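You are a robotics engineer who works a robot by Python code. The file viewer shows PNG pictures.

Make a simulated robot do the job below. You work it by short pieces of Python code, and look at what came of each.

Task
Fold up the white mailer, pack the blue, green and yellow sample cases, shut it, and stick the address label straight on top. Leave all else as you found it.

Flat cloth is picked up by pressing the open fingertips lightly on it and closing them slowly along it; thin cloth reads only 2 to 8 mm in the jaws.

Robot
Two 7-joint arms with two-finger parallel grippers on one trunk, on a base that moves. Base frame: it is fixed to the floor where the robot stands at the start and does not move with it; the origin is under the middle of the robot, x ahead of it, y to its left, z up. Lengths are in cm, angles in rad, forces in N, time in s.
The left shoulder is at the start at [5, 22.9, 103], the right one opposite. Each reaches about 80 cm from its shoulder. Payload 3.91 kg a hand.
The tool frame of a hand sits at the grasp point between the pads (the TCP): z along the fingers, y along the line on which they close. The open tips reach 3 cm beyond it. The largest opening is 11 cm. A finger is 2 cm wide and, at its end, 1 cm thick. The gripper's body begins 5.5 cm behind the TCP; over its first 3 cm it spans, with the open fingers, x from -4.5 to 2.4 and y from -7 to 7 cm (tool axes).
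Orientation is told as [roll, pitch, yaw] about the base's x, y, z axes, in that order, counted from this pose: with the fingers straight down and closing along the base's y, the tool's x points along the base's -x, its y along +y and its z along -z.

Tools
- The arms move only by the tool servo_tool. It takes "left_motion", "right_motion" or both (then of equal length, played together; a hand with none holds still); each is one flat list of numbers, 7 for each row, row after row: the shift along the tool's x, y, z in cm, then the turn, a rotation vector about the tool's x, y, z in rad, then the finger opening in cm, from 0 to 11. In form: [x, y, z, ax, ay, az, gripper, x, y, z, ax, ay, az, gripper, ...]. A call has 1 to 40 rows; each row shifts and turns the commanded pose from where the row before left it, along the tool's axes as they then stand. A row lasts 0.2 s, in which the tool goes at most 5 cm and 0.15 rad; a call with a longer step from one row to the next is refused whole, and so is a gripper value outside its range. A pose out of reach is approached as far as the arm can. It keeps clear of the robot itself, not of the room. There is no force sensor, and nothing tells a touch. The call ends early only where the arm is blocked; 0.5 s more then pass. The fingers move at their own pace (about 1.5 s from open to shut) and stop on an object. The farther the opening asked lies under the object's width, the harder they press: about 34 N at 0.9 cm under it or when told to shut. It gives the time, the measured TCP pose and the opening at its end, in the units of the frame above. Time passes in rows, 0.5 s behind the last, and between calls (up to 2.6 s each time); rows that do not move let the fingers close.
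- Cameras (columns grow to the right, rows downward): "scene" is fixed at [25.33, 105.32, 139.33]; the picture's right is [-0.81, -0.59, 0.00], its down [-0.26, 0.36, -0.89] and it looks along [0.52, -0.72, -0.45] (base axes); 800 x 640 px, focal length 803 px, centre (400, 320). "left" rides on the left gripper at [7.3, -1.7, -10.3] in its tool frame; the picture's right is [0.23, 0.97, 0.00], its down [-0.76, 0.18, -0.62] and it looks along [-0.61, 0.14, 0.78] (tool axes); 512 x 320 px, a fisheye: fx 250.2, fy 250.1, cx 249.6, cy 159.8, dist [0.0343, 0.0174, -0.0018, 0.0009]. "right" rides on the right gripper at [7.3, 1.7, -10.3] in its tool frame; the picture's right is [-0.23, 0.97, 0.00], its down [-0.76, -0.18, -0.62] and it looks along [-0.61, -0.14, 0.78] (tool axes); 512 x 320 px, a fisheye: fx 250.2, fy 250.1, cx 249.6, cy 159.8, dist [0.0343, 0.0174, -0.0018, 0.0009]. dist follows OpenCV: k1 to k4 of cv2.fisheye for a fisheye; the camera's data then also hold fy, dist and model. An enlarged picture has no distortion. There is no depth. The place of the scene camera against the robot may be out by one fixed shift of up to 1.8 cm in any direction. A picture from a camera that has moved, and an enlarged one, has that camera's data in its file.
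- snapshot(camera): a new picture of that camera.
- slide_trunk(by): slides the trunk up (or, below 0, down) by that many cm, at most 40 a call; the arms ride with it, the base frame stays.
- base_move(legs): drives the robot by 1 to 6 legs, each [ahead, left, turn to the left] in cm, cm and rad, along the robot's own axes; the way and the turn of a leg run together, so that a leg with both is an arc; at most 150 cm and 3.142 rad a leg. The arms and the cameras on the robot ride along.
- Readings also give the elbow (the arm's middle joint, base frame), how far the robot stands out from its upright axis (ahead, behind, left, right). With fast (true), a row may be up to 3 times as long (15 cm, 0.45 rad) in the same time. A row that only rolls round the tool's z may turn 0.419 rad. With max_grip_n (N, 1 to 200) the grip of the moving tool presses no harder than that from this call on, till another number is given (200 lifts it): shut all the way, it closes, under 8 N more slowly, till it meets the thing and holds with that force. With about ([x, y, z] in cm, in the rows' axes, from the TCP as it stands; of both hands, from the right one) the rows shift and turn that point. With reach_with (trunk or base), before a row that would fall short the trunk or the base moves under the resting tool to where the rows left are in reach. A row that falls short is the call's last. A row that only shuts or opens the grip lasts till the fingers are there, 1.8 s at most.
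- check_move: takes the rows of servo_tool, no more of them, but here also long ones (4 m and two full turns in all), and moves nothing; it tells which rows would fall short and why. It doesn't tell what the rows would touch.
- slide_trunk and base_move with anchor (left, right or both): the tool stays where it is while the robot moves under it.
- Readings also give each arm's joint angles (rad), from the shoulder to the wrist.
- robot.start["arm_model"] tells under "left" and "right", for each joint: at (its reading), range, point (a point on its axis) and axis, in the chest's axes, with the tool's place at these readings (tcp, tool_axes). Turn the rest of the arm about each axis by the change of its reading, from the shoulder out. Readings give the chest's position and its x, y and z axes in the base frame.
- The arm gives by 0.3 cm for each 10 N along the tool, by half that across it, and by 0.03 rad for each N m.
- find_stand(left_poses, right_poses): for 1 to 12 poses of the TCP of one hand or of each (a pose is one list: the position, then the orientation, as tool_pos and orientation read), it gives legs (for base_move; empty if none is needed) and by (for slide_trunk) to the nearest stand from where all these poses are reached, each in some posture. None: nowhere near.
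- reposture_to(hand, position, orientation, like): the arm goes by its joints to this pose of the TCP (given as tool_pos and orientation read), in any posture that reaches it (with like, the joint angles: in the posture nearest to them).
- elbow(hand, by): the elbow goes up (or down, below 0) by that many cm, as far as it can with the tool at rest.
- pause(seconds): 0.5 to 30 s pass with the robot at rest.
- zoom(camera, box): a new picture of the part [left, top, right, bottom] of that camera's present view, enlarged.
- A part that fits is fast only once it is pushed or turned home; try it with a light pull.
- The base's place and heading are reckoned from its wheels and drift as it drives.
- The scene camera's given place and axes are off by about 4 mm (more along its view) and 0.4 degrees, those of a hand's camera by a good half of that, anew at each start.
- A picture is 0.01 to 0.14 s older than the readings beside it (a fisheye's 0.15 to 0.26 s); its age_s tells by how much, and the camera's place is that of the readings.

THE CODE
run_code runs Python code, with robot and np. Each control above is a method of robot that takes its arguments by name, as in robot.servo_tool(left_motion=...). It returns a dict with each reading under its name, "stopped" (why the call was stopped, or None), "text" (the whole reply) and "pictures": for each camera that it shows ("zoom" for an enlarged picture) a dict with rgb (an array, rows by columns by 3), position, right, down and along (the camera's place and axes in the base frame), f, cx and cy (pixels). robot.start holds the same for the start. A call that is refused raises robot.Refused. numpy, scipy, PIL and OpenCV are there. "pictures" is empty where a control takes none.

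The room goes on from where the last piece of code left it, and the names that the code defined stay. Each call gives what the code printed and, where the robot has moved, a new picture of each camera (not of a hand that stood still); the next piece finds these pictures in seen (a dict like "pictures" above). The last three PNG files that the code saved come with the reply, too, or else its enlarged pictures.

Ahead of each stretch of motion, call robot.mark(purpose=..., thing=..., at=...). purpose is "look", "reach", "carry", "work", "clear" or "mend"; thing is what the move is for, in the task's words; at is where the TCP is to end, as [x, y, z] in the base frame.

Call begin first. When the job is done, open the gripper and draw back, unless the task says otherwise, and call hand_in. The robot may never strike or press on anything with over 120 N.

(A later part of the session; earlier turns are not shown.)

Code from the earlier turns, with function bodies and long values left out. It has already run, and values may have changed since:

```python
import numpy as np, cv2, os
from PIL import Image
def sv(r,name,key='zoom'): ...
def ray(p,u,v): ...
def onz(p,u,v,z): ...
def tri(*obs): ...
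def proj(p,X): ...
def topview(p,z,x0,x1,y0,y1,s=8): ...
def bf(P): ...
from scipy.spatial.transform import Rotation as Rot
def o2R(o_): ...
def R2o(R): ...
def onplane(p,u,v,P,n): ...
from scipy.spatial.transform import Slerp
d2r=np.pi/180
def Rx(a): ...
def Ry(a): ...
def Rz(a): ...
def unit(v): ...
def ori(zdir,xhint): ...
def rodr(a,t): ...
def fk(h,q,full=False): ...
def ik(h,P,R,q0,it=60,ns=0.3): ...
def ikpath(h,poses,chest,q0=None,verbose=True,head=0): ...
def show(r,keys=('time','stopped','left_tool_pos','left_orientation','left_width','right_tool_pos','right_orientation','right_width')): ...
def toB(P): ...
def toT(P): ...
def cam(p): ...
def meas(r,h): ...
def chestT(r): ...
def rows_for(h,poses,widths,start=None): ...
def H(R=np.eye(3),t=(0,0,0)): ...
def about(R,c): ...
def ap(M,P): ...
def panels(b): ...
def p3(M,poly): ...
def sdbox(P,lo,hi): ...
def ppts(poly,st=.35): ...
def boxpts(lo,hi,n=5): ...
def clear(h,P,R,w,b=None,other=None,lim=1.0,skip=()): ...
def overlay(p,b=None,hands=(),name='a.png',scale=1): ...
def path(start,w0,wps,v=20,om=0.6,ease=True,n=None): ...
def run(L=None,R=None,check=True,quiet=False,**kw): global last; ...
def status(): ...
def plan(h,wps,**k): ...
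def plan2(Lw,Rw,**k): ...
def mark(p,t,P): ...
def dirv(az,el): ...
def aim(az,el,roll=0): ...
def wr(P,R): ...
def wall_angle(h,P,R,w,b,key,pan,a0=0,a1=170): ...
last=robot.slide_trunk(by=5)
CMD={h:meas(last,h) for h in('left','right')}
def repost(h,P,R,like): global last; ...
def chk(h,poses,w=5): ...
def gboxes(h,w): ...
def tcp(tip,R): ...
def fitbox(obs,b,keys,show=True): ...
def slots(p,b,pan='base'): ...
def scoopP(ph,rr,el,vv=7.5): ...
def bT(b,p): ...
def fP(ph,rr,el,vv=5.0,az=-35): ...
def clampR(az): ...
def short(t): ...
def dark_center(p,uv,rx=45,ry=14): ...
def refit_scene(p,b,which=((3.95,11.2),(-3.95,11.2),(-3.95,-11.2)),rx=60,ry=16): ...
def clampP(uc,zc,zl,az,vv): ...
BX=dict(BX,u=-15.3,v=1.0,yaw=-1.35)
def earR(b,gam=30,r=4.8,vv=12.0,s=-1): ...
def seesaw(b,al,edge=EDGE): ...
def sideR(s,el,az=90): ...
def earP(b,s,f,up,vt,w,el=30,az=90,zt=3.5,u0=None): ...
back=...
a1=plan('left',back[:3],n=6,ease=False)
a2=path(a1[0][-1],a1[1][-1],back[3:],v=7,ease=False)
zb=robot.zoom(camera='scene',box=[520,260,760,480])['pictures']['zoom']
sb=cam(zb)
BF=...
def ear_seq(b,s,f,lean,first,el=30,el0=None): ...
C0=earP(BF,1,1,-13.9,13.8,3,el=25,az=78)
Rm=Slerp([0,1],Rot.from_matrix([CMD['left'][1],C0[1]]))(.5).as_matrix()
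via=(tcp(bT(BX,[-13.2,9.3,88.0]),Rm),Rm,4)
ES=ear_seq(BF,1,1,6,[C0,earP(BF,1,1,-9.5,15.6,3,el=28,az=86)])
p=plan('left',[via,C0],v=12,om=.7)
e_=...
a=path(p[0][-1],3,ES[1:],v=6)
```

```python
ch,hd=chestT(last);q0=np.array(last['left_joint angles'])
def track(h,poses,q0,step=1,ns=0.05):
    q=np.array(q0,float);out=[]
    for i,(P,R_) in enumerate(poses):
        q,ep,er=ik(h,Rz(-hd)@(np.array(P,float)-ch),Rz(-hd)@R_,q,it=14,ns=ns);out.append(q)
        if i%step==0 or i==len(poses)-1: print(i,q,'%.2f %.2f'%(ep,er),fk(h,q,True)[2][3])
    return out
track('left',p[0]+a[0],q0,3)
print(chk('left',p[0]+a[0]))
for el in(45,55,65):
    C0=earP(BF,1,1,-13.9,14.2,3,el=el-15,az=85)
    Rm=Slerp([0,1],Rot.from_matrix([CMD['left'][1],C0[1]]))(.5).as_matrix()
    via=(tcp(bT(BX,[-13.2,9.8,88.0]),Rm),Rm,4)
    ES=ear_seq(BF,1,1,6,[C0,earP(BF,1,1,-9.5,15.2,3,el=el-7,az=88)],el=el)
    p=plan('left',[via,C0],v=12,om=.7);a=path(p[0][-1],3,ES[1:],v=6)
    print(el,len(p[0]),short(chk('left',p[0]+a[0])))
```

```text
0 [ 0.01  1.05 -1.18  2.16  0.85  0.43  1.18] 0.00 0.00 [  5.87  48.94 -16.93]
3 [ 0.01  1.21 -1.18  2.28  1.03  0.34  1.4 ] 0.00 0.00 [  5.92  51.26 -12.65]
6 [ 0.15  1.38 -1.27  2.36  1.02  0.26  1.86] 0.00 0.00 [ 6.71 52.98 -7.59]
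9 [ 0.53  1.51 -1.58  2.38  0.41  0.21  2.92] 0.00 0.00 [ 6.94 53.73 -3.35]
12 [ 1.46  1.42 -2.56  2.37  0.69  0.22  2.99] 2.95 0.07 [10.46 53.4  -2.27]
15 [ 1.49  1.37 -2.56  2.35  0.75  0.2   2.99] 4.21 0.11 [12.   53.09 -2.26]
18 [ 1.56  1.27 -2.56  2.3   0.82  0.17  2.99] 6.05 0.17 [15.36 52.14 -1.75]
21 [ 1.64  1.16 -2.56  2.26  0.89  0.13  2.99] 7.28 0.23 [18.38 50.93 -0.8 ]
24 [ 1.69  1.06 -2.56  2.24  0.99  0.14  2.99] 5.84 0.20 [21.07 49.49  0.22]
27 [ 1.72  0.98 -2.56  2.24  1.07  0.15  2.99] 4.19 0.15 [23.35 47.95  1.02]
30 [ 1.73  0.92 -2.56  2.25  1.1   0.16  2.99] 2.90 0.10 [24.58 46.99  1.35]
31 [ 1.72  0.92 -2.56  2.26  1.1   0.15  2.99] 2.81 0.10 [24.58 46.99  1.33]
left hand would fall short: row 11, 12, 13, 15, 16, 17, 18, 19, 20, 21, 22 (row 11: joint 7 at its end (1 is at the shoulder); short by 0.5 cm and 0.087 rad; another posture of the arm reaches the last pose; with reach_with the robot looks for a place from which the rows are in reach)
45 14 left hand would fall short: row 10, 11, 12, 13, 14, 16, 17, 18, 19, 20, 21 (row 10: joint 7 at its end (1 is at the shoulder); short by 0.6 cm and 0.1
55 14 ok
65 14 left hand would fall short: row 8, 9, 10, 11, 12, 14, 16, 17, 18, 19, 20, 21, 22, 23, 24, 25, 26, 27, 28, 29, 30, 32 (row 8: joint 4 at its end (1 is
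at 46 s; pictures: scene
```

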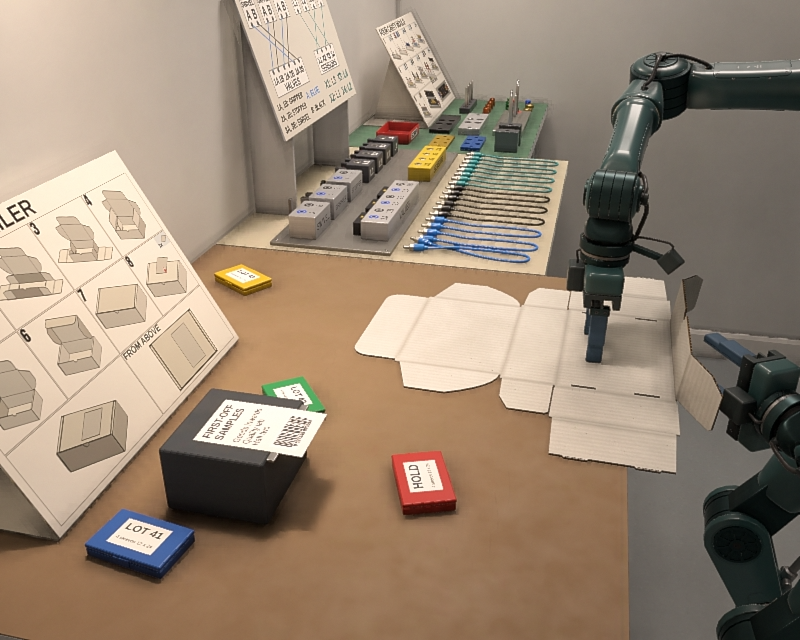

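```python
CAMUP=-1
def sideR(s,el,az=90): 
    d=dirv(-s*az,el);return ori(d,[0,0,CAMUP])
for el in(45,50):
    C0=earP(BF,1,1,-13.9,14.2,3,el=el-10,az=82)
    Rm=Slerp([0,1],Rot.from_matrix([CMD['left'][1],C0[1]]))(.5).as_matrix()
    via=(tcp(bT(BX,[-13.4,9.8,88.0]),Rm),Rm,4)
    ES=ear_seq(BF,1,1,4,[C0,earP(BF,1,1,-9.4,15.2,3,el=el-5,az=87)],el=el)
    p=plan('left',[via,C0],v=12,om=.7);a=path(p[0][-1],3,ES[1:],v=6)
    print(el,len(p[0]),short(chk('left',p[0]+a[0])))
    for i,(x,w) in enumerate(zip(*p)):
        c=clear('left',*x,w,BF,lim=.5)
        if c:print(i,c[:3])
    e_=BF['eFL']
    for P,R_,w in ES:
        for e_ in np.arange(e_,181,1.):
            if not [c for c in clear('left',P,R_,w,dict(BF,eFL=e_,F=86),lim=0,skip=[k for k in panels(BF) if k!='eFL']) if c[2]=='eFL' and c[1]!='cam']:break
        print(round(e_),w,clear('left',P,R_,w,dict(BF,eFL=e_,F=86),('right',*CMD['right'],7),lim=.9)[:5]);e_+=12
    track('left',p[0]+a[0],q0,5)
```

```text
45 15 ok
2 [(0.27, 'xbox', 'eFL')]
3 [(-0.44, 'xbox', 'eFL')]
4 [(-0.21, 'body', 'eFL'), (-0.03, 'xbox', 'eFL')]
5 [(0.27, 'body', 'eFL'), (0.35, 'blk+', 'eFL')]
6 [(0.11, 'blk+', 'eFL'), (0.17, 'fin+', 'eFL')]
7 [(-0.1, 'fin+', 'eFL')]
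8 [(-0.26, 'fin+', 'eFL')]
9 [(-0.29, 'fin+', 'eFL')]
10 [(-0.21, 'fin+', 'eFL')]
11 [(0.13, 'fin+', 'eFL')]
12 [(0.45, 'fin+', 'eFL')]
-31 3 [(0.84, 'fin+', 'eFL')]
3 3 [(0.09, 'fin+', 'eFL'), (0.41, 'tip+', 'eFL')]
31 3.5 [(0.03, 'tip+', 'eFL')]
61 4.5 [(0.05, 'tip+', 'eFL')]
91 5.3 [(0.07, 'tip+', 'eFL'), (0.67, 'tip-', 'eFL'), (0.67, 'tip-', 'front')]
120 4.9 [(0.05, 'tip+', 'eFL'), (0.52, 'fin-', 'eFL'), (0.52, 'fin-', 'front'), (0.54, 'tip-', 'eFL'), (0.54, 'tip-', 'front')]
149 3.2 [(0.05, 'tip+', 'eFL'), (0.34, 'fin-', 'front'), (0.36, 'fin-', 'eFL'), (0.39, 'tip-', 'front'), (0.57, 'tip-', 'eFL')]
168 1.6 [(0.01, 'tip+', 'eFL'), (0.18, 'fin-', 'front'), (0.2, 'fin-', 'eFL'), (0.23, 'tip-', 'front'), (0.54, 'fin+', 'eFL')]
0 [ 0.04  1.06 -1.21  2.14  0.78  0.44  1.17] 0.00 0.00 [  6.31  48.99 -16.82]
5 [ 0.35  1.31 -1.39  2.18  0.25  0.45  1.28] 0.00 0.00 [ 8.7  52.33 -9.24]
10 [ 0.6   1.5  -1.5   2.29 -0.45  0.41  1.47] 0.00 0.00 [ 7.5  53.68 -3.37]
15 [ 0.67  1.59 -1.45  2.4  -0.99  0.42  1.68] 0.00 0.00 [ 5.94 53.94 -0.84]
20 [ 0.78  1.47 -1.33  2.25 -1.14  0.69  1.9 ] 0.00 0.00 [ 8.95 53.54 -3.33]
25 [ 0.87  1.29 -1.31  2.18 -1.3   0.8   2.12] 0.00 0.00 [13.3  52.16 -6.34]
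30 [ 0.9   1.15 -1.35  2.24 -1.53  0.77  2.4 ] 0.00 0.00 [16.64 50.36 -8.72]
32 [ 0.89  1.14 -1.36  2.26 -1.57  0.76  2.44] 0.00 0.00 [16.75 50.25 -8.91]
50 16 ok
2 [(0.32, 'xbox', 'eFL')]
3 [(-0.41, 'xbox', 'eFL')]
4 [(-0.34, 'xbox', 'eFL'), (-0.18, 'body', 'eFL')]
5 [(-0.02, 'body', 'eFL'), (0.36, 'xbox', 'eFL'), (0.43, 'blk+', 'eFL')]
6 [(-0.1, 'blk+', 'eFL'), (0.23, 'fin+', 'eFL'), (0.41, 'body', 'eFL')]
7 [(-0.13, 'fin+', 'eFL'), (0.26, 'blk+', 'eFL')]
8 [(-0.25, 'fin+', 'eFL')]
9 [(-0.33, 'fin+', 'eFL')]
10 [(-0.32, 'fin+', 'eFL')]
11 [(-0.09, 'fin+', 'eFL')]
12 [(0.2, 'fin+', 'eFL')]
13 [(0.47, 'fin+', 'eFL')]
-31 3 [(0.85, 'fin+', 'eFL')]
3 3 [(0.1, 'fin+', 'eFL'), (0.41, 'tip+', 'eFL')]
31 3.5 [(0.03, 'tip+', 'eFL')]
61 4.5 [(0.08, 'tip+', 'eFL')]
90 5.3 [(0.03, 'tip+', 'eFL'), (0.67, 'tip-', 'front'), (0.68, 'tip-', 'eFL')]
120 4.9 [(0.07, 'tip+', 'eFL'), (0.49, 'fin-', 'front'), (0.51, 'fin-', 'eFL'), (0.54, 'tip-', 'front'), (0.55, 'tip-', 'eFL')]
149 3.2 [(0.02, 'tip+', 'eFL'), (0.34, 'fin-', 'front'), (0.36, 'fin-', 'eFL'), (0.39, 'tip-', 'front'), (0.58, 'tip-', 'eFL')]
169 1.6 [(0.06, 'tip+', 'eFL'), (0.18, 'fin-', 'front'), (0.2, 'fin-', 'eFL'), (0.23, 'tip-', 'front'), (0.52, 'tip-', 'eFL')]
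0 [ 0.04  1.06 -1.2   2.15  0.78  0.44  1.17] 0.00 0.00 [  6.31  48.98 -16.83]
5 [ 0.38  1.3  -1.42  2.19  0.25  0.42  1.33] 0.00 0.00 [ 8.97 52.29 -9.26]
10 [ 0.71  1.48 -1.58  2.3  -0.54  0.39  1.66] 0.00 0.00 [ 8.03 53.61 -3.6 ]
15 [ 0.8   1.6  -1.55  2.45 -1.29  0.44  1.99] 0.00 0.00 [ 5.78 53.95 -0.72]
20 [ 0.88  1.48 -1.44  2.33 -1.29  0.67  2.07] 0.00 0.00 [ 8.74 53.62 -2.76]
25 [ 0.97  1.31 -1.38  2.21 -1.38  0.85  2.21] 0.00 0.00 [13.44 52.32 -5.34]
30 [ 0.99  1.14 -1.41  2.24 -1.58  0.84  2.48] 0.00 0.00 [17.52 50.24 -7.8 ]
33 [ 0.98  1.11 -1.41  2.28 -1.66  0.84  2.58] 0.00 0.00 [18.12 49.76 -8.45]
at 46 s; pictures: scene
```

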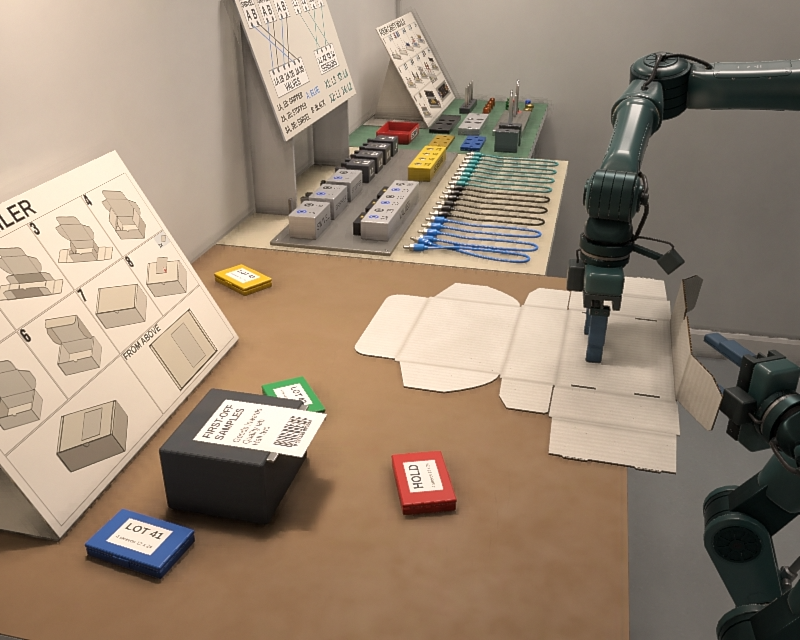

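```python
el=45
C0=earP(BF,1,1,-14.1,14.2,3,el=el-10,az=82)
Rm=Slerp([0,1],Rot.from_matrix([CMD['left'][1],C0[1]]))(.5).as_matrix()
via=(tcp(bT(BX,[-14.1,9.6,88.0]),Rm),Rm,4)
ES=ear_seq(BF,1,1,4,[C0,earP(BF,1,1,-9.4,15.2,3,el=el-5,az=87)],el=el)
ES[-1]=earP(BF,1,1,-6.75,6.9,1.4,el)
p=plan('left',[via,C0],v=12,om=.7)
a=path(p[0][-1],3,ES[1:],v=6.5)
mark('reach','white mailer left front ear',C0[0]);run(L=p,quiet=True)
mark('work','white mailer left front ear',ES[-1][0]);run(L=a)
za=robot.zoom(camera='scene',box=[560,280,760,460])['pictures']['zoom'];overlay(za,dict(BF,eFL=166),[],'a.png')
zl=robot.zoom(camera='left',box=[150,30,350,230])['pictures']['zoom'];Image.fromarray(zl['rgb']).save('b.png')
```

```text
left T [-22.37  10.78  90.84] dev [ 0.15 -0.15  0.07] [-0.005, -0.006, 0.0] w 1.44 q [0.892, 1.136, -1.354, 2.257, -1.567, 0.759, 2.442]
right T [-12.18   1.3   88.24] dev [0.37 0.1  0.64] [-0.001, -0.009, -0.001] w 6.97 q [1.52, 0.19, -1.852, 1.616, -1.648, 1.281, -1.758]
t 54.0 chest (array([-53.7 ,   0.16, 118.13]), np.float64(-0.255716446489469))
at 54 s; pictures: scene, left, a.png, b.png
```

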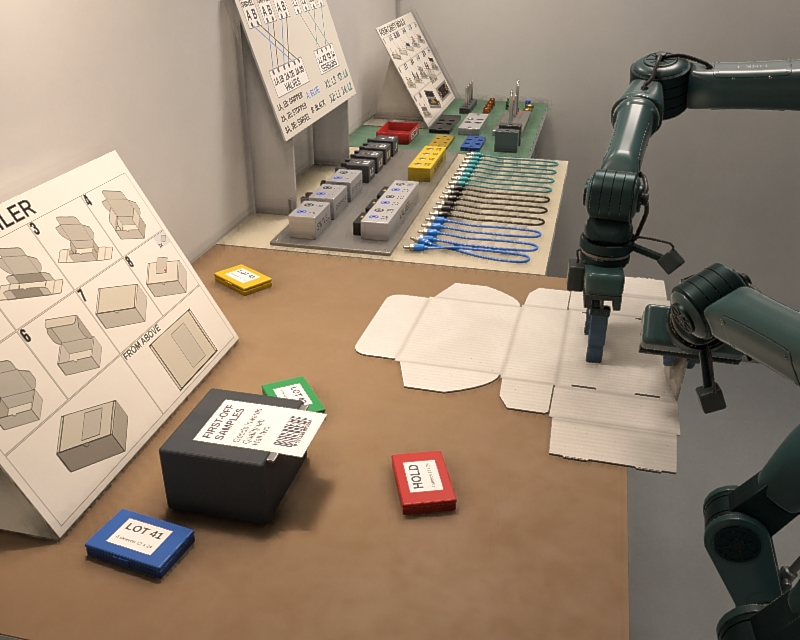

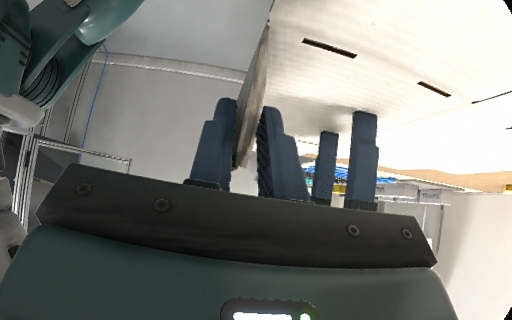

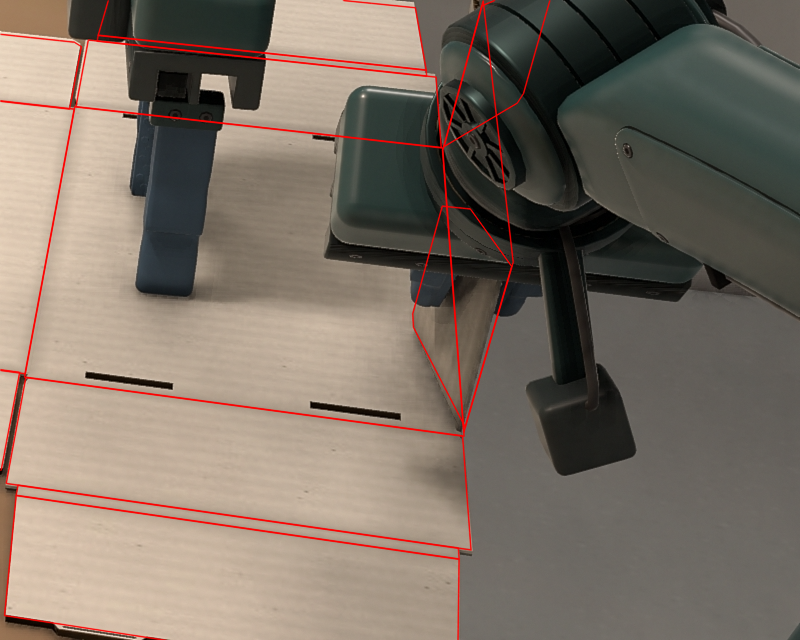

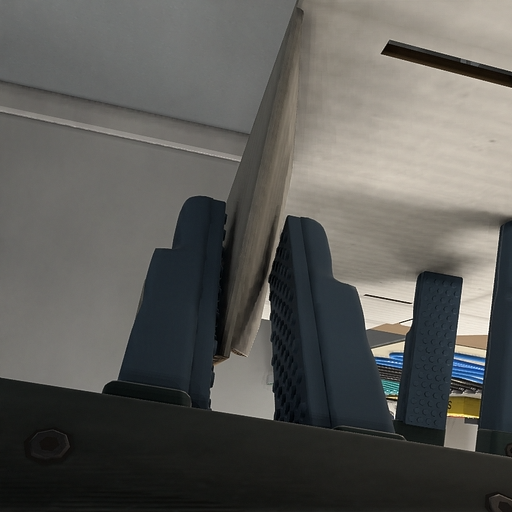

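```python
out=earP(BF,1,1,-4.6,15.2,4.5,45)
a=plan('left',[ES[6],ES[5],ES[4],out],v=7)
mark('clear','white mailer left front ear',out[0]);run(L=a)
za=robot.zoom(camera='scene',box=[560,280,760,460])['pictures']['zoom'];overlay(za,dict(BF,eFL=88),[],'a.png')
zr=robot.snapshot(camera='right')['pictures']['right'];overlay(zr,dict(BF,eFL=88),[],'b.png',2)
zl=robot.snapshot(camera='left')['pictures']['left'];overlay(zl,dict(BF,eFL=88),[],'c.png',2)
```

```text
left T [-21.75  19.21  90.95] dev [-0.02 -0.    0.18] [-0.002, -0.001, 0.002] w 4.48 q [0.834, 1.363, -1.283, 2.178, -1.227, 0.808, 2.023]
right T [-12.19   1.3   88.24] dev [0.36 0.1  0.64] [-0.001, -0.009, -0.001] w 6.97 q [1.52, 0.19, -1.852, 1.616, -1.648, 1.281, -1.758]
t 56.2 chest (array([-53.7 ,   0.16, 118.13]), np.float64(-0.255716446489469))
at 56 s; pictures: scene, left, a.png, b.png, c.png
```

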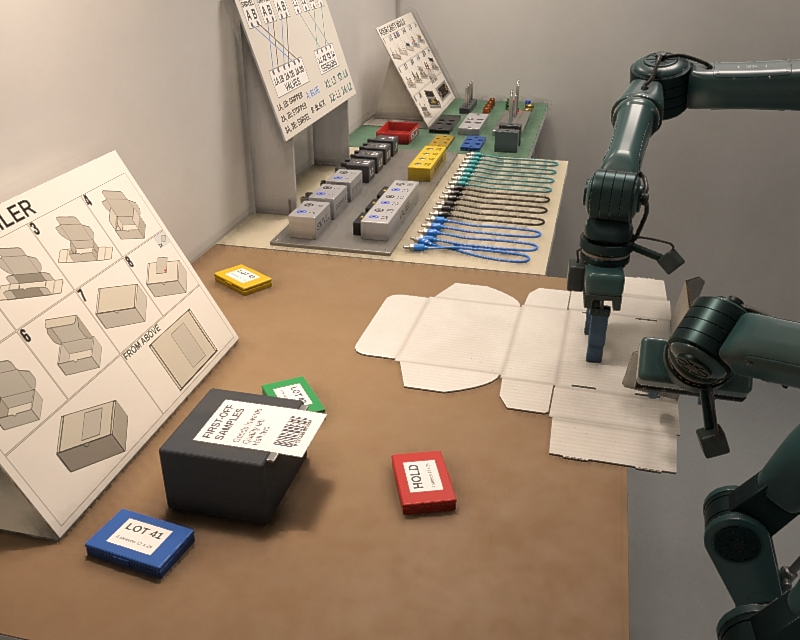

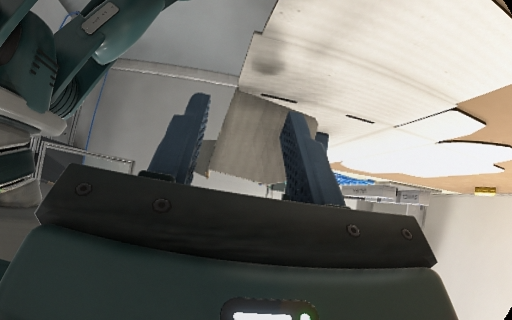

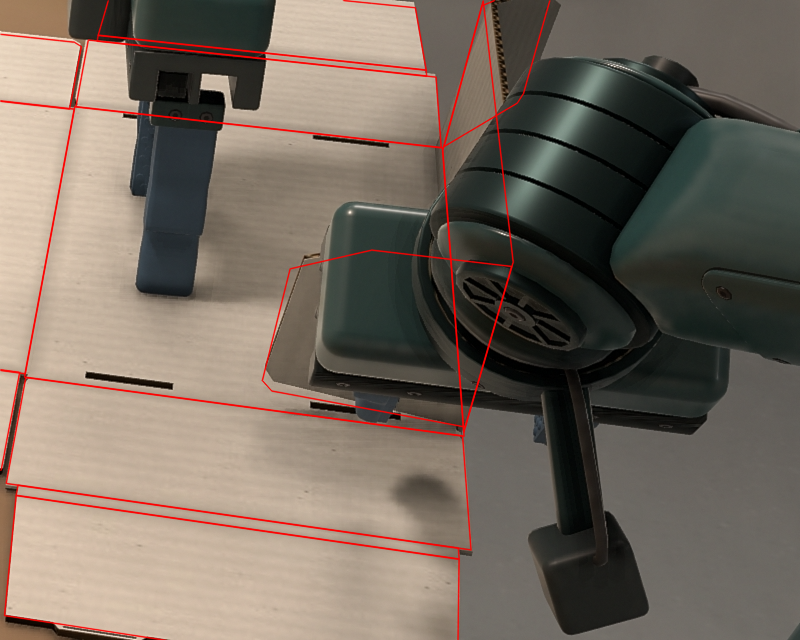

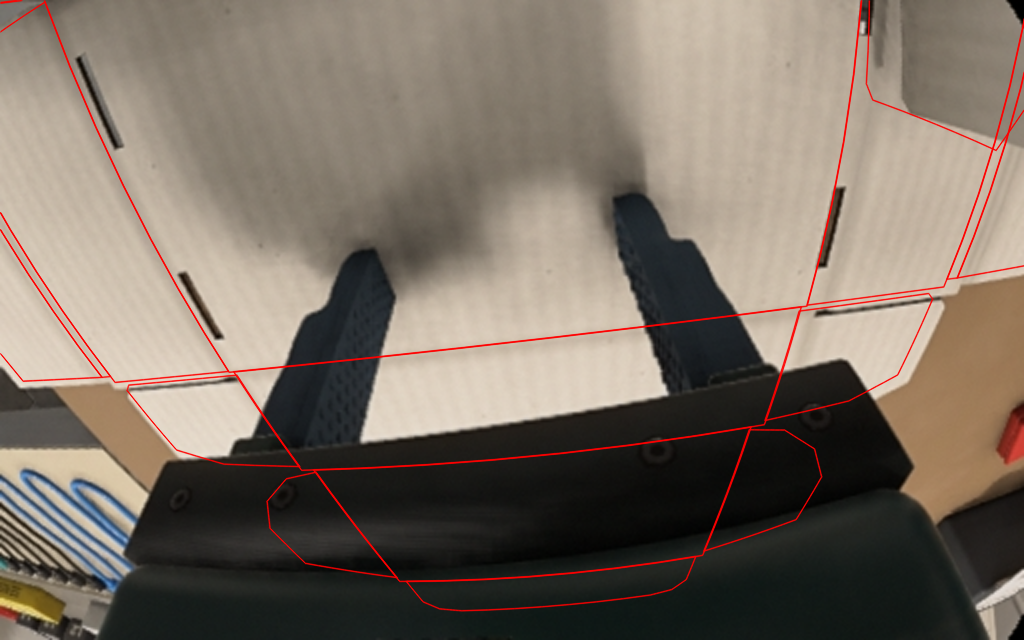

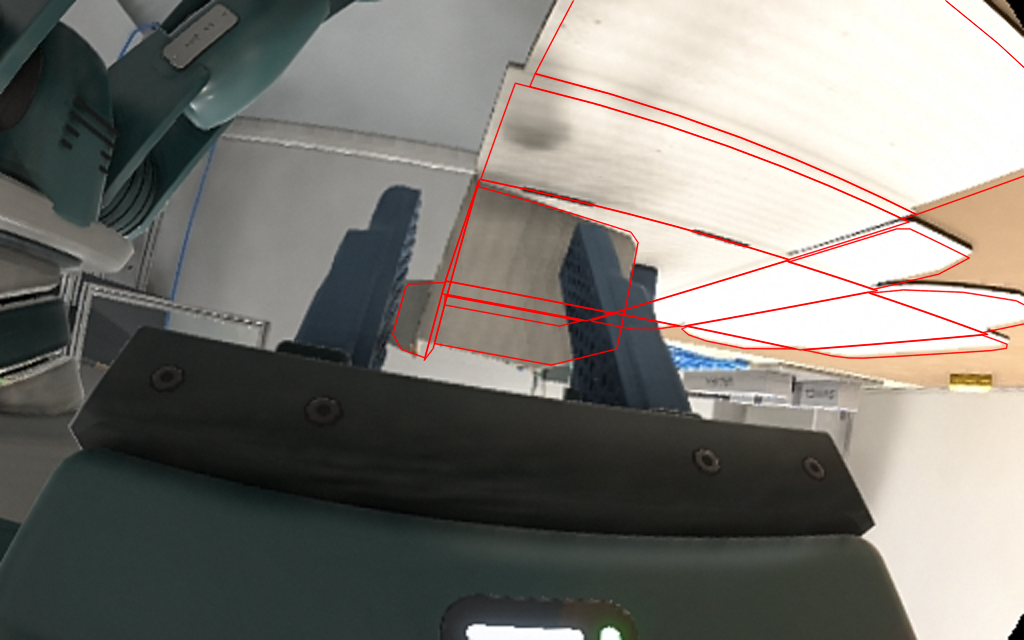

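```python
BF=dict(BF,eFL=88)
ch,hd=chestT(last)
def inL(b,xy,az=-60):
    M=panels(b)['iL'][0];R_=M[:3,:3]@clampR(az);return tcp(ap(M,[xy[0],xy[1],0]),R_),R_
Lg=inL(BF,(-3.6,23.0));Lp=inL(BF,(-7.0,29.2))
Rm=Slerp([0,1],Rot.from_matrix([CMD['left'][1],Lp[1]]))(.6).as_matrix()
via=(tcp(bT(BF,[-8.5,26.5,89.5]),Rm),Rm,3.5)
p=plan('left',[via,(*Lp,3)],v=14,om=.7);p2=path(p[0][-1],3,[(*Lg,2.0)],v=8)
for i,(x,w) in enumerate(zip(p[0]+p2[0],p[1]+p2[1])):
    c=clear('left',*x,w,BF,lim=.8)
    if c:print(i,c[:3])
SS=[seesaw(dict(BF,u=BF['u']-du),al) for du,al in[(1.2,3),(1.8,12),(1.8,22),(1.8,31)]]
LS=[(*inL(b,(-3.6,23.0)),0) for b in SS]
for b,x in zip(SS,LS): print(clear('left',*x[:2],.3,b,lim=1.2,skip=('iL',)))
p3_=path(Lg,0,LS,v=6,om=.35)
print(len(p[0]),len(p2[0]),chk('left',p[0]+p2[0]+p3_[0]))
track('left',p[0]+p2[0]+p3_[0],last['left_joint angles'],4);
```

```text
[]
[]
[]
[]
16 7 every row is in reach
0 [ 0.82  1.38 -1.28  2.15 -1.16  0.81  1.98] 0.00 0.00 [11.08 52.97 -4.91]
4 [ 0.68  1.51 -1.29  1.96 -0.53  0.91  1.71] 0.00 0.00 [ 7.73 53.74 -2.54]
8 [ 0.56  1.54 -1.37  1.78 -0.08  1.08  1.71] 0.00 0.00 [ 6.94 53.82 -2.33]
12 [ 0.45  1.47 -1.45  1.65  0.28  1.17  1.82] 0.00 0.00 [ 7.36 53.57 -4.4 ]
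16 [ 0.38  1.4  -1.47  1.6   0.47  1.17  1.9 ] 0.00 0.00 [ 7.8  53.15 -6.53]
20 [ 0.41  1.34 -1.44  1.68  0.47  1.02  1.9 ] 0.00 0.00 [ 8.84 52.62 -8.2 ]
24 [ 0.38  1.31 -1.43  1.69  0.49  1.01  1.81] 0.00 0.00 [ 8.91 52.38 -8.98]
28 [ 0.33  1.21 -1.4   1.55  0.47  1.18  1.6 ] 0.00 0.00 [  9.4   51.23 -11.97]
32 [ 0.31  1.1  -1.36  1.38  0.42  1.33  1.44] 0.00 0.00 [ 10.21  49.58 -15.03]
33 [ 0.31  1.08 -1.35  1.37  0.41  1.35  1.43] 0.00 0.00 [ 10.29  49.4  -15.32]
at 56 s; pictures: scene
```

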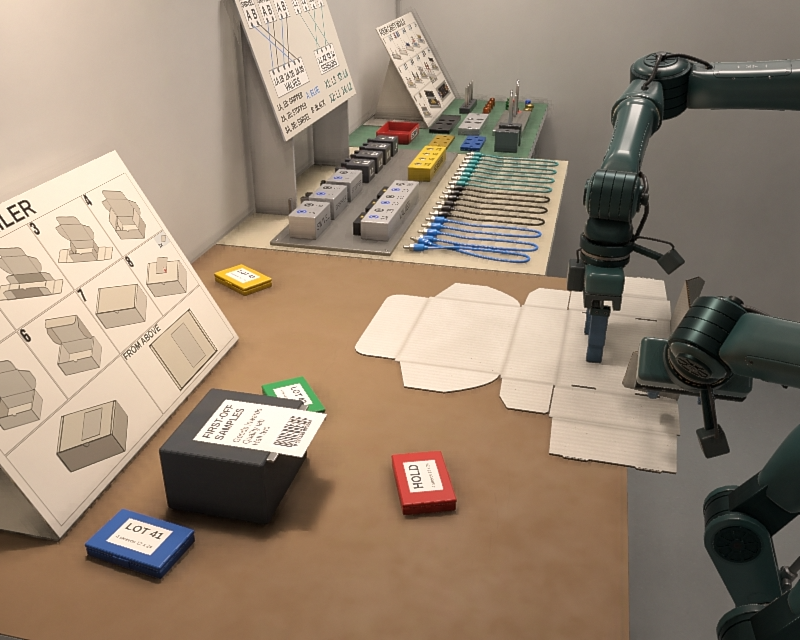

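```python
def earR(b,gam=30,r=4.8,vv=12.2,s=-1):
    M=panels(b)['eBR' if s<0 else 'eBL'][0];g=gam*d2r
    Rl=ori([-np.sin(g),-s*np.cos(g),0],[np.cos(g),-s*np.sin(g),0]);R_=M[:3,:3]@Rl
    return tcp(ap(M,[7.65+r,s*vv,0]),R_),R_
Bs=dict(SS[-1],B=-5,lid=-3)
Rg=earR(Bs);Rp=earR(Bs,vv=20.5,r=5.8)
up=(CMD['right'][0]+[0.4,-1,9],CMD['right'][1],6)
Rm=Slerp([0,1],Rot.from_matrix([CMD['right'][1],Rp[1]]))(.6).as_matrix()
via=(np.array([-8,-17,99.]),Rm,4)
pr_=plan('right',[up,via,(*Rp,3.2)],v=16,om=.7);pr2=path(pr_[0][-1],3.2,[(*Rg,2.4)],v=8)
for i,(x,w) in enumerate(zip(pr_[0]+pr2[0],pr_[1]+pr2[1])):
    c=clear('right',*x,w,Bs if i>5 else BF,lim=.8)
    if c:print(i,c[:3])
uf=-13.0
foldB=[dict(BF,u=-15.6,z=87.6,pitch=-19,B=18),dict(BF,u=-14.3,z=86.0,pitch=-5,B=45),dict(BF,u=uf,z=85.3,B=70),dict(BF,u=uf,z=85.25,B=100),dict(BF,u=uf,z=85.2,B=125,eBR=-3),dict(BF,u=uf,z=85.2,B=140,eBR=-25),dict(BF,u=uf,z=85.2,B=150,eBR=-45,lid=-3),dict(BF,u=uf,z=85.2,B=159,eBR=-62,lid=-24)]
for b in foldB: print(b['B'],clear('right',*earR(b),0.3,b,lim=1.0,skip=('eBR','back')),min(p3(*panels(b)['base'])[:,2]).round(1))
pf=path(Rg,0,[(*earR(b),0) for b in foldB],v=7,om=.5)
print(len(pr_[0]),len(pr2[0]),len(pf[0]),chk('right',pr_[0]+pr2[0]+pf[0]))
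track('right',pr_[0]+pr2[0]+pf[0],last['right_joint angles'],5);
```

```text
0 [(0.66, 'tip+', 'base'), (0.66, 'tip-', 'base')]
18 [] 82.6
45 [] 84.7
70 [] 85.3
100 [] 85.2
125 [] 85.2
140 [] 85.2
150 [] 85.2
159 [] 85.2
23 8 32 every row is in reach
0 [ 1.53  0.2  -1.84  1.64 -1.64  1.3  -1.76] 0.00 0.00 [ 35.7  -27.22  -1.93]
5 [ 1.63  0.3  -1.71  1.57 -1.32  1.5  -1.72] 0.00 0.00 [ 35.19 -30.05   1.6 ]
10 [ 1.59  0.48 -1.73  1.32 -0.94  1.69 -1.6 ] 0.00 0.00 [ 33.4  -35.48   0.1 ]
15 [ 1.5   0.57 -1.79  1.01 -0.59  1.84 -1.36] 0.00 0.00 [ 32.   -38.1   -2.27]
20 [ 1.29  0.58 -1.79  0.69 -0.29  1.85 -1.03] 0.00 0.00 [ 30.8  -38.37  -7.77]
25 [ 1.24  0.59 -1.75  0.74 -0.25  1.74 -0.91] 0.00 0.00 [ 30.29 -38.41  -9.2 ]
30 [ 1.22  0.56 -1.71  0.87 -0.27  1.59 -0.86] 0.00 0.00 [ 30.57 -37.69  -9.61]
35 [ 1.24  0.6  -1.66  0.95 -0.42  1.41 -1.12] 0.00 0.00 [ 30.14 -38.85  -8.86]
40 [ 1.22  0.8  -1.58  1.33 -0.59  1.04 -1.38] 0.00 0.00 [ 26.54 -43.82  -7.95]
45 [ 1.1   1.   -1.51  1.69 -0.76  0.67 -1.68] 0.00 0.00 [ 21.48 -47.91  -8.23]
50 [ 0.96  1.07 -1.42  1.83 -0.9   0.5  -2.04] 0.00 0.00 [ 18.83 -49.11  -9.31]
55 [ 1.13  1.02 -1.51  1.87 -1.27  0.66 -2.01] 0.00 0.00 [ 21.24 -48.3   -7.51]
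60 [ 1.3   0.92 -1.62  1.97 -1.74  0.87 -1.8 ] 0.00 0.00 [ 24.63 -46.33  -5.57]
62 [ 1.32  0.89 -1.64  2.   -1.84  0.94 -1.76] 0.00 0.00 [ 25.45 -45.66  -5.37]
at 56 s; pictures: scene
```

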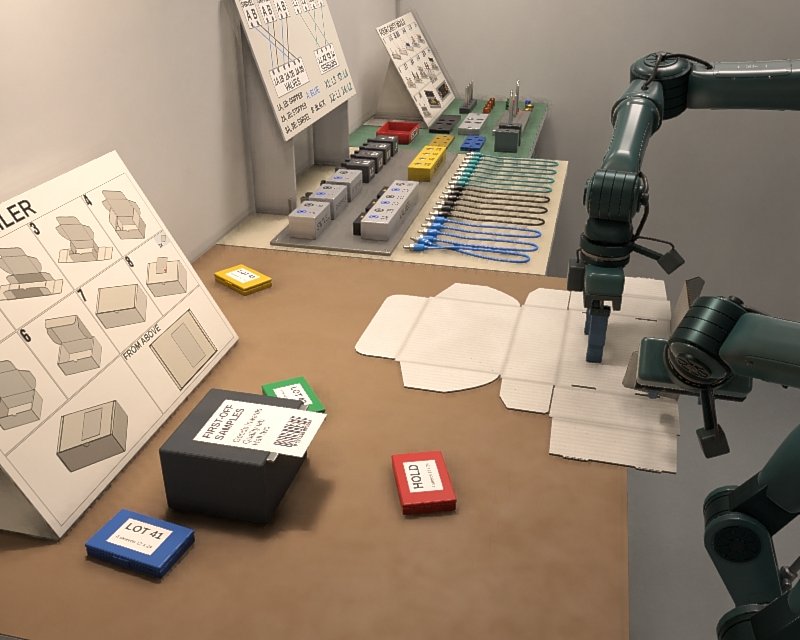

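```python
mark('reach','white mailer left side flap',Lg[0])
run(L=(p[0]+p2[0],p[1]+p2[1]))
zl=robot.zoom(camera='left',box=[150,30,350,230])['pictures']['zoom'];overlay(zl,BF,[],'a.png',1.5)
za=robot.zoom(camera='scene',box=[580,380,740,508])['pictures']['zoom'];overlay(za,BF,[],'b.png')
```

```text
left T [-19.7   26.67  85.28] dev [ 0.09 -0.04  0.13] [-0.003, -0.007, 0.002] w 1.95 q [0.478, 1.319, -1.501, 1.7, 0.504, 0.981, 1.869]
right T [-12.12   1.48  88.29] dev [0.43 0.28 0.69] [-0.001, -0.009, -0.001] w 6.97 q [1.52, 0.19, -1.852, 1.618, -1.646, 1.281, -1.758]
t 61.5 chest (array([-53.7 ,   0.16, 118.08]), np.float64(-0.255716446489469))
at 62 s; pictures: scene, left, a.png, b.png
```

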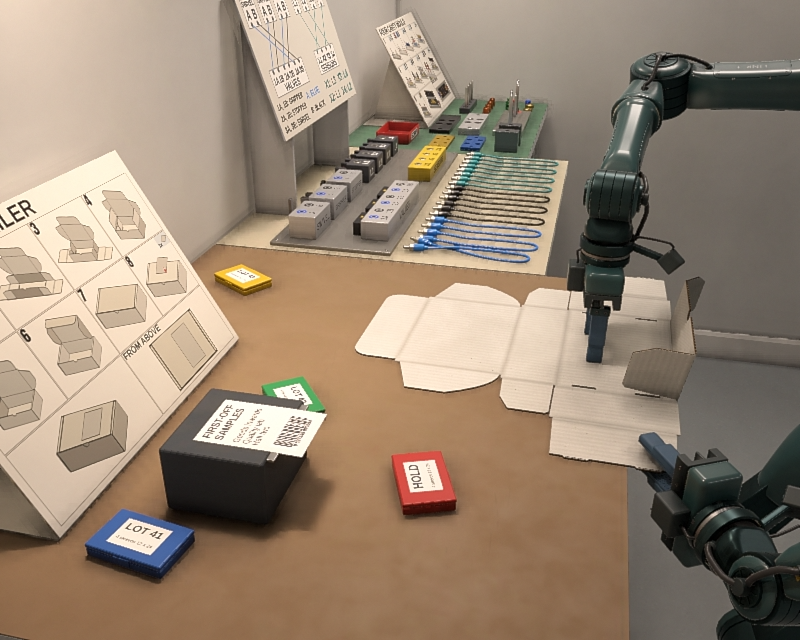

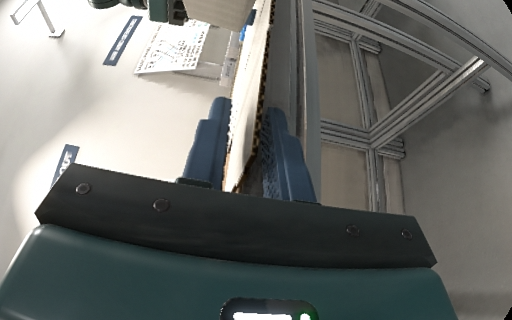

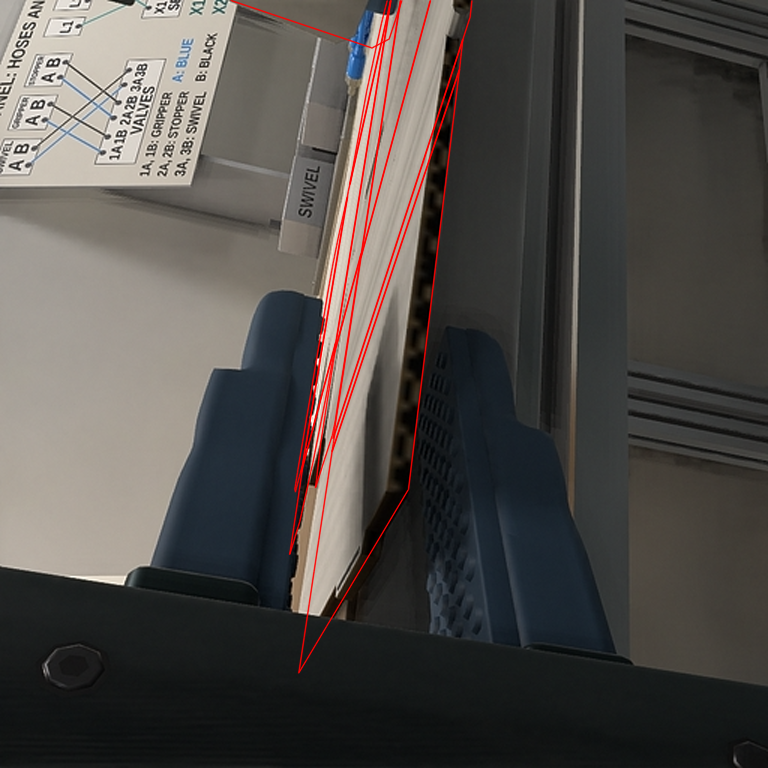

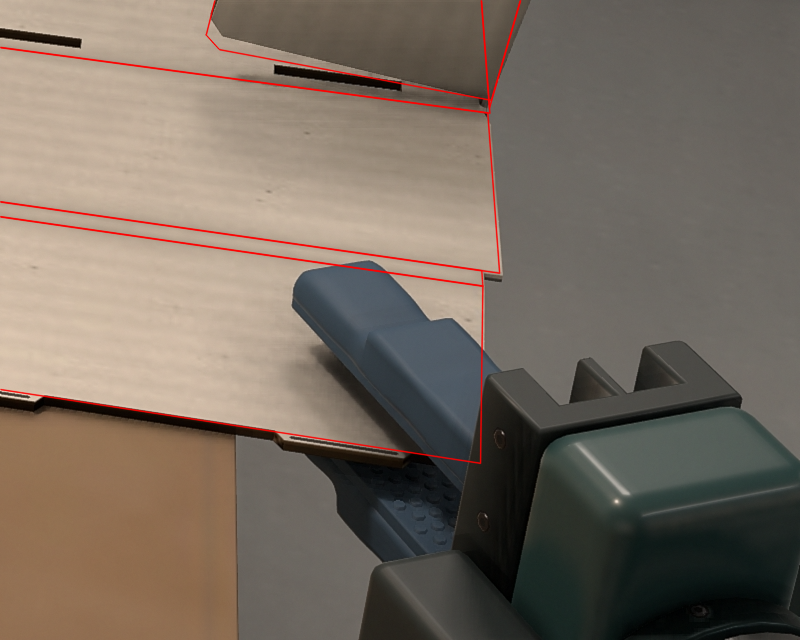

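```python
run(L=([Lg],[0.0]),quiet=True);print(last['left_width'])
assert 0.05<last['left_width']<0.6
mark('work','white mailer',LS[-1][0])
wait=6
Lpl=([Lg]*wait+p3_[0],[0]*wait+p3_[1])
pr_=plan('right',[up,via,(*Rp,3.2)],v=16,om=.7)
print(len(Lpl[0]),len(pr_[0]))
run(Lpl,pr_)
za=robot.zoom(camera='scene',box=[380,180,760,484])['pictures']['zoom'];overlay(za,Bs,[],'a.png')
zr=robot.snapshot(camera='right')['pictures']['right'];overlay(zr,Bs,[],'b.png',2)
```

```text
0.23
17 23
left T [-20.98  26.62  82.51] dev [-0.2  -0.04  0.32] [0.003, -0.013, -0.004] w 0.23 q [0.361, 1.098, -1.433, 1.382, 0.45, 1.358, 1.395]
right T [ -4.3  -22.24  92.04] dev [0.14 0.19 0.08] [0.001, 0.004, -0.002] w 3.24 q [1.204, 0.581, -1.656, 0.628, -0.328, 1.841, -0.911]
t 67.5 chest (array([-53.7 ,   0.14, 118.08]), np.float64(-0.255716446489469))
at 68 s; pictures: scene, right, left, a.png, b.png
```

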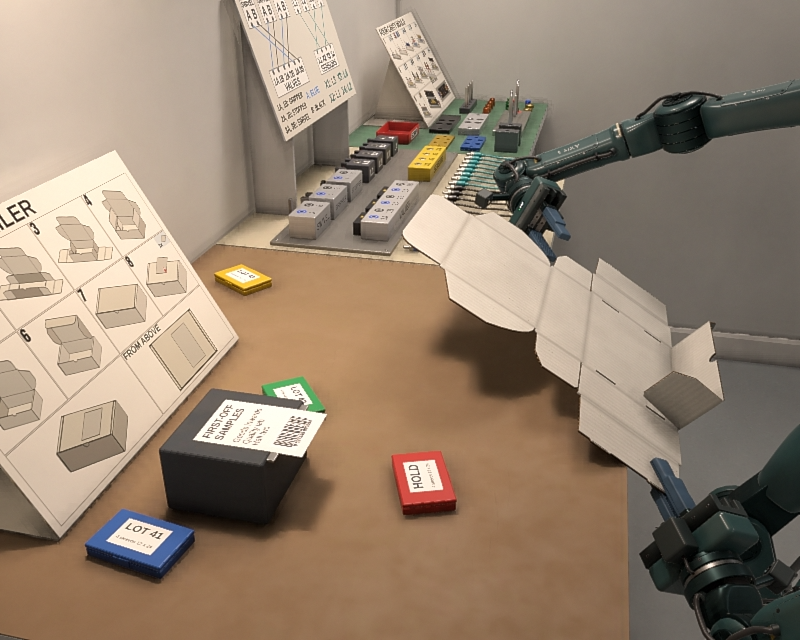

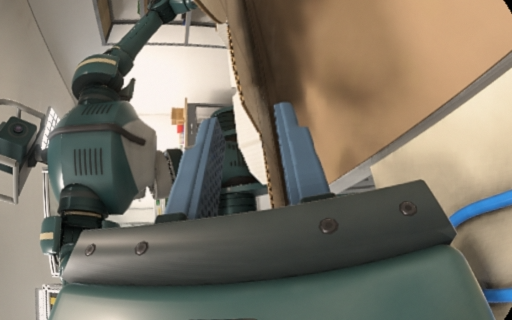

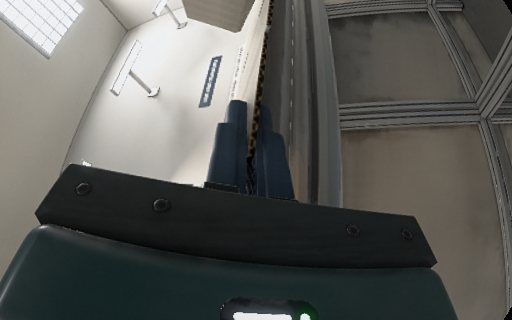

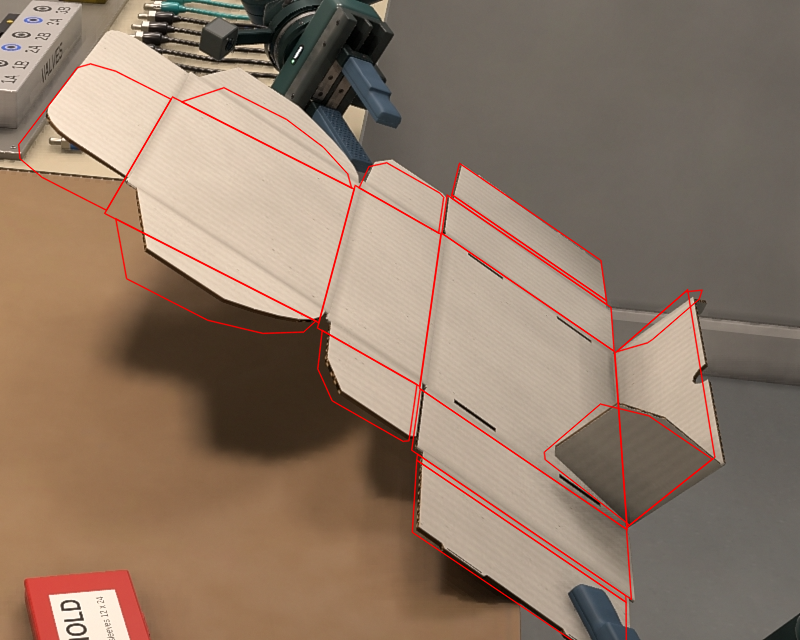

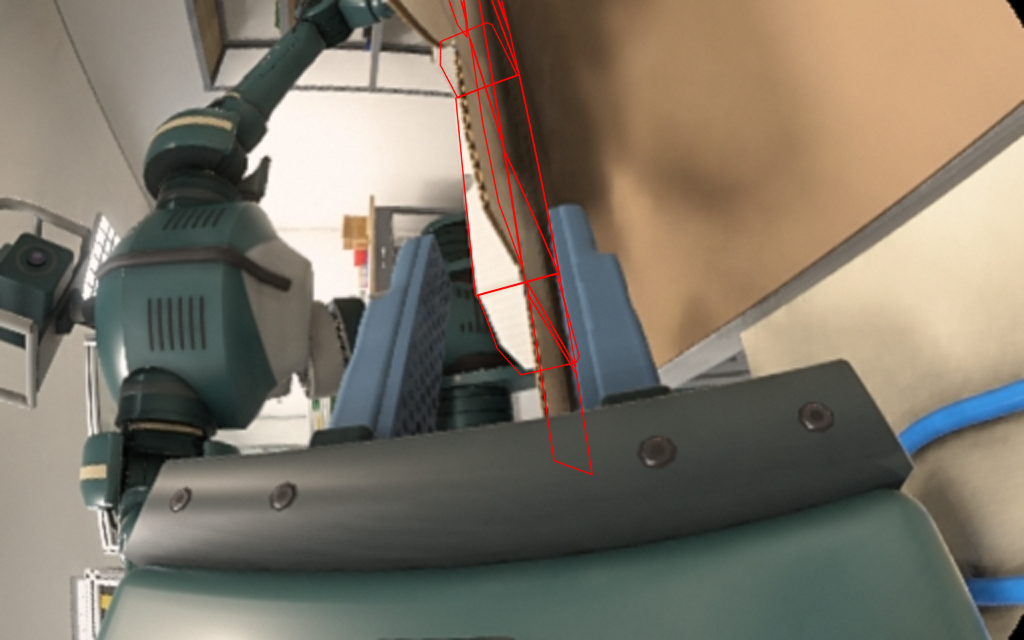

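```python
zb=robot.zoom(camera='scene',box=[520,235,680,363])['pictures']['zoom'];Image.fromarray(zb['rgb']).save('b.png')
sa=cam(za)
obs=[(sa,'base',(3.95,-11.2),485,265),(sa,'base',(-3.95,-11.2),574,329),(sa,'base',(3.95,11.2),475,415),(sa,'base',(-3.95,11.2),580,490),(sa,'base',(7.65,-11.45),443,233),(sa,'base',(7.65,11.45),423,385),
(sa,'eBR',(12.82,-18.45),390,160),(sa,'eBL',(12.82,18.45),341,391),(sa,'back',(14.75,11.4),326,318),(sa,'lid',(29.35,10.7),127,179),(sa,'lid',(29.35,-10.7),186,72)]
Bs2=fitbox(obs,Bs,['u','v','z','yaw','pitch','B','lid'])
print(Bs['u'],Bs['z'],earR(Bs2)[0]-Rg[0],Rot.from_matrix(earR(Bs2)[1]@Rg[1].T).as_rotvec()/d2r)
overlay(za,Bs2,[],'a.png')
zr=robot.zoom(camera='right',box=[170,60,350,240])['pictures']['zoom'];overlay(zr,Bs2,[('right',*meas(last,'right'),3.24)],'c.png',1.5)
```

```text
{'u': -18.23, 'v': 0.71, 'z': 88.61, 'yaw': -1.08, 'pitch': -31.88, 'B': -1.36, 'lid': -0.75} res [0.15 0.27 0.18 0.1  0.05 0.04 0.22 0.17 0.11 0.27 0.28]
-18.099828895085217 88.75526652437038 [-0.29 -0.23  0.29] [-0.1  -4.52  0.27]
at 68 s; pictures: b.png, a.png, c.png
```

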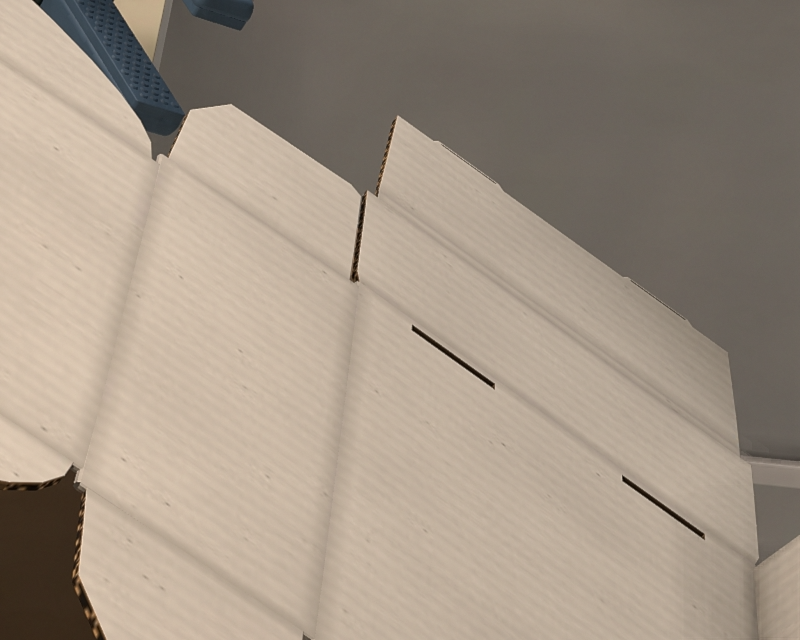

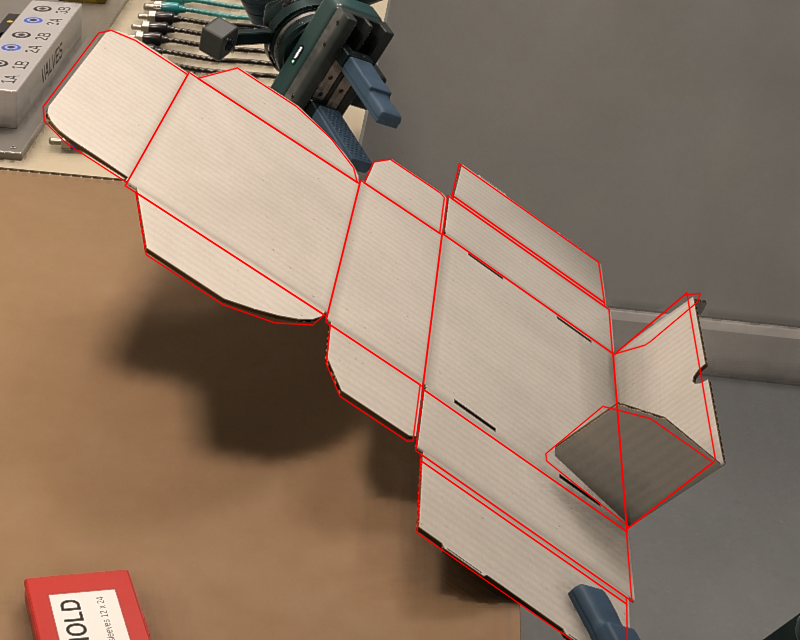

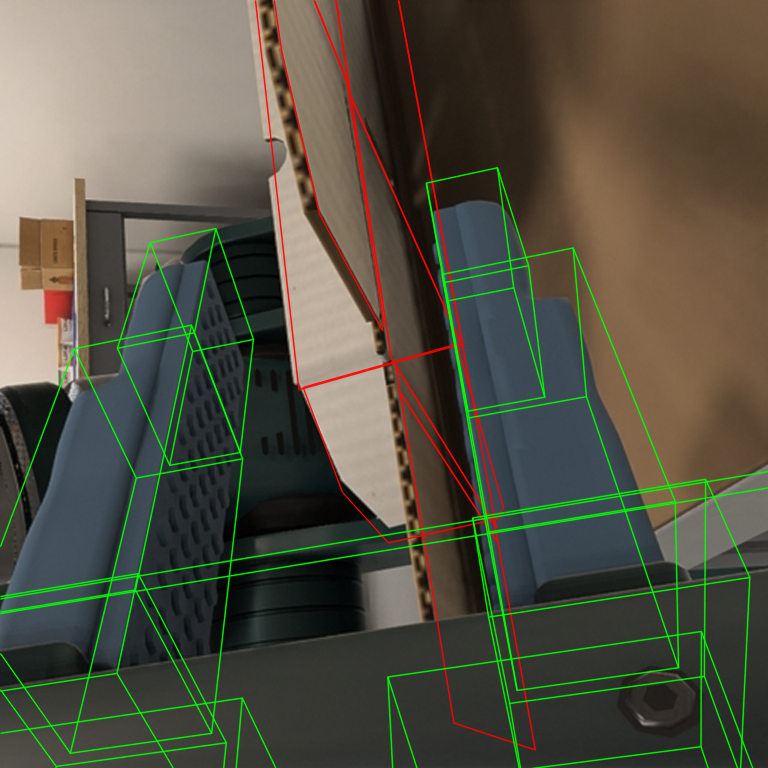

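```python
Rg=earR(Bs2)
mark('reach','white mailer right back ear',Rg[0])
a=plan('right',[(*earR(Bs2,vv=17.5,r=5.5),3.2),(*Rg,2.2)],v=8)
run(R=(a[0]+[Rg],a[1]+[0.0]))
assert 0.05<last['right_width']<0.6
Pb,Rb=CMD['left']
out=(Pb-7.5*Rb[:,2],Rb,3.0)
mark('clear','white mailer left side flap',out[0])
a=path(CMD['left'],2.5,[out],v=12)
run(L=([CMD['left']]+a[0],[2.5]+a[1]))
za=robot.zoom(camera='scene',box=[380,180,760,484])['pictures']['zoom'];overlay(za,Bs2,[],'a.png')
```

```text
left T [-20.99  26.63  82.53] dev [-0.22 -0.04  0.34] [0.003, -0.011, -0.003] w 0.23 q [0.363, 1.103, -1.433, 1.389, 0.45, 1.354, 1.396]
right T [ -5.25 -14.18  91.89] dev [0.19 0.15 0.08] [0.005, 0.002, 0.007] w 0.21 q [1.225, 0.595, -1.672, 0.934, -0.328, 1.552, -0.887]
t 70.1 chest (array([-53.69,   0.18, 117.84]), np.float64(-0.255716446489469))
left T [-23.74  33.3   80.27] dev [0.1  0.07 0.01] [0.003, -0.002, -0.002] w 2.93 q [0.295, 1.107, -1.44, 1.171, 0.44, 1.587, 1.433]
right T [ -5.4  -14.19  91.84] dev [0.03 0.14 0.03] [0.0, 0.001, 0.006] w 0.22 q [1.225, 0.595, -1.674, 0.934, -0.33, 1.55, -0.887]
t 72.3 chest (array([-53.63,   0.19, 117.84]), np.float64(-0.255716446489469))
at 72 s; pictures: scene, right, left, a.png
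```

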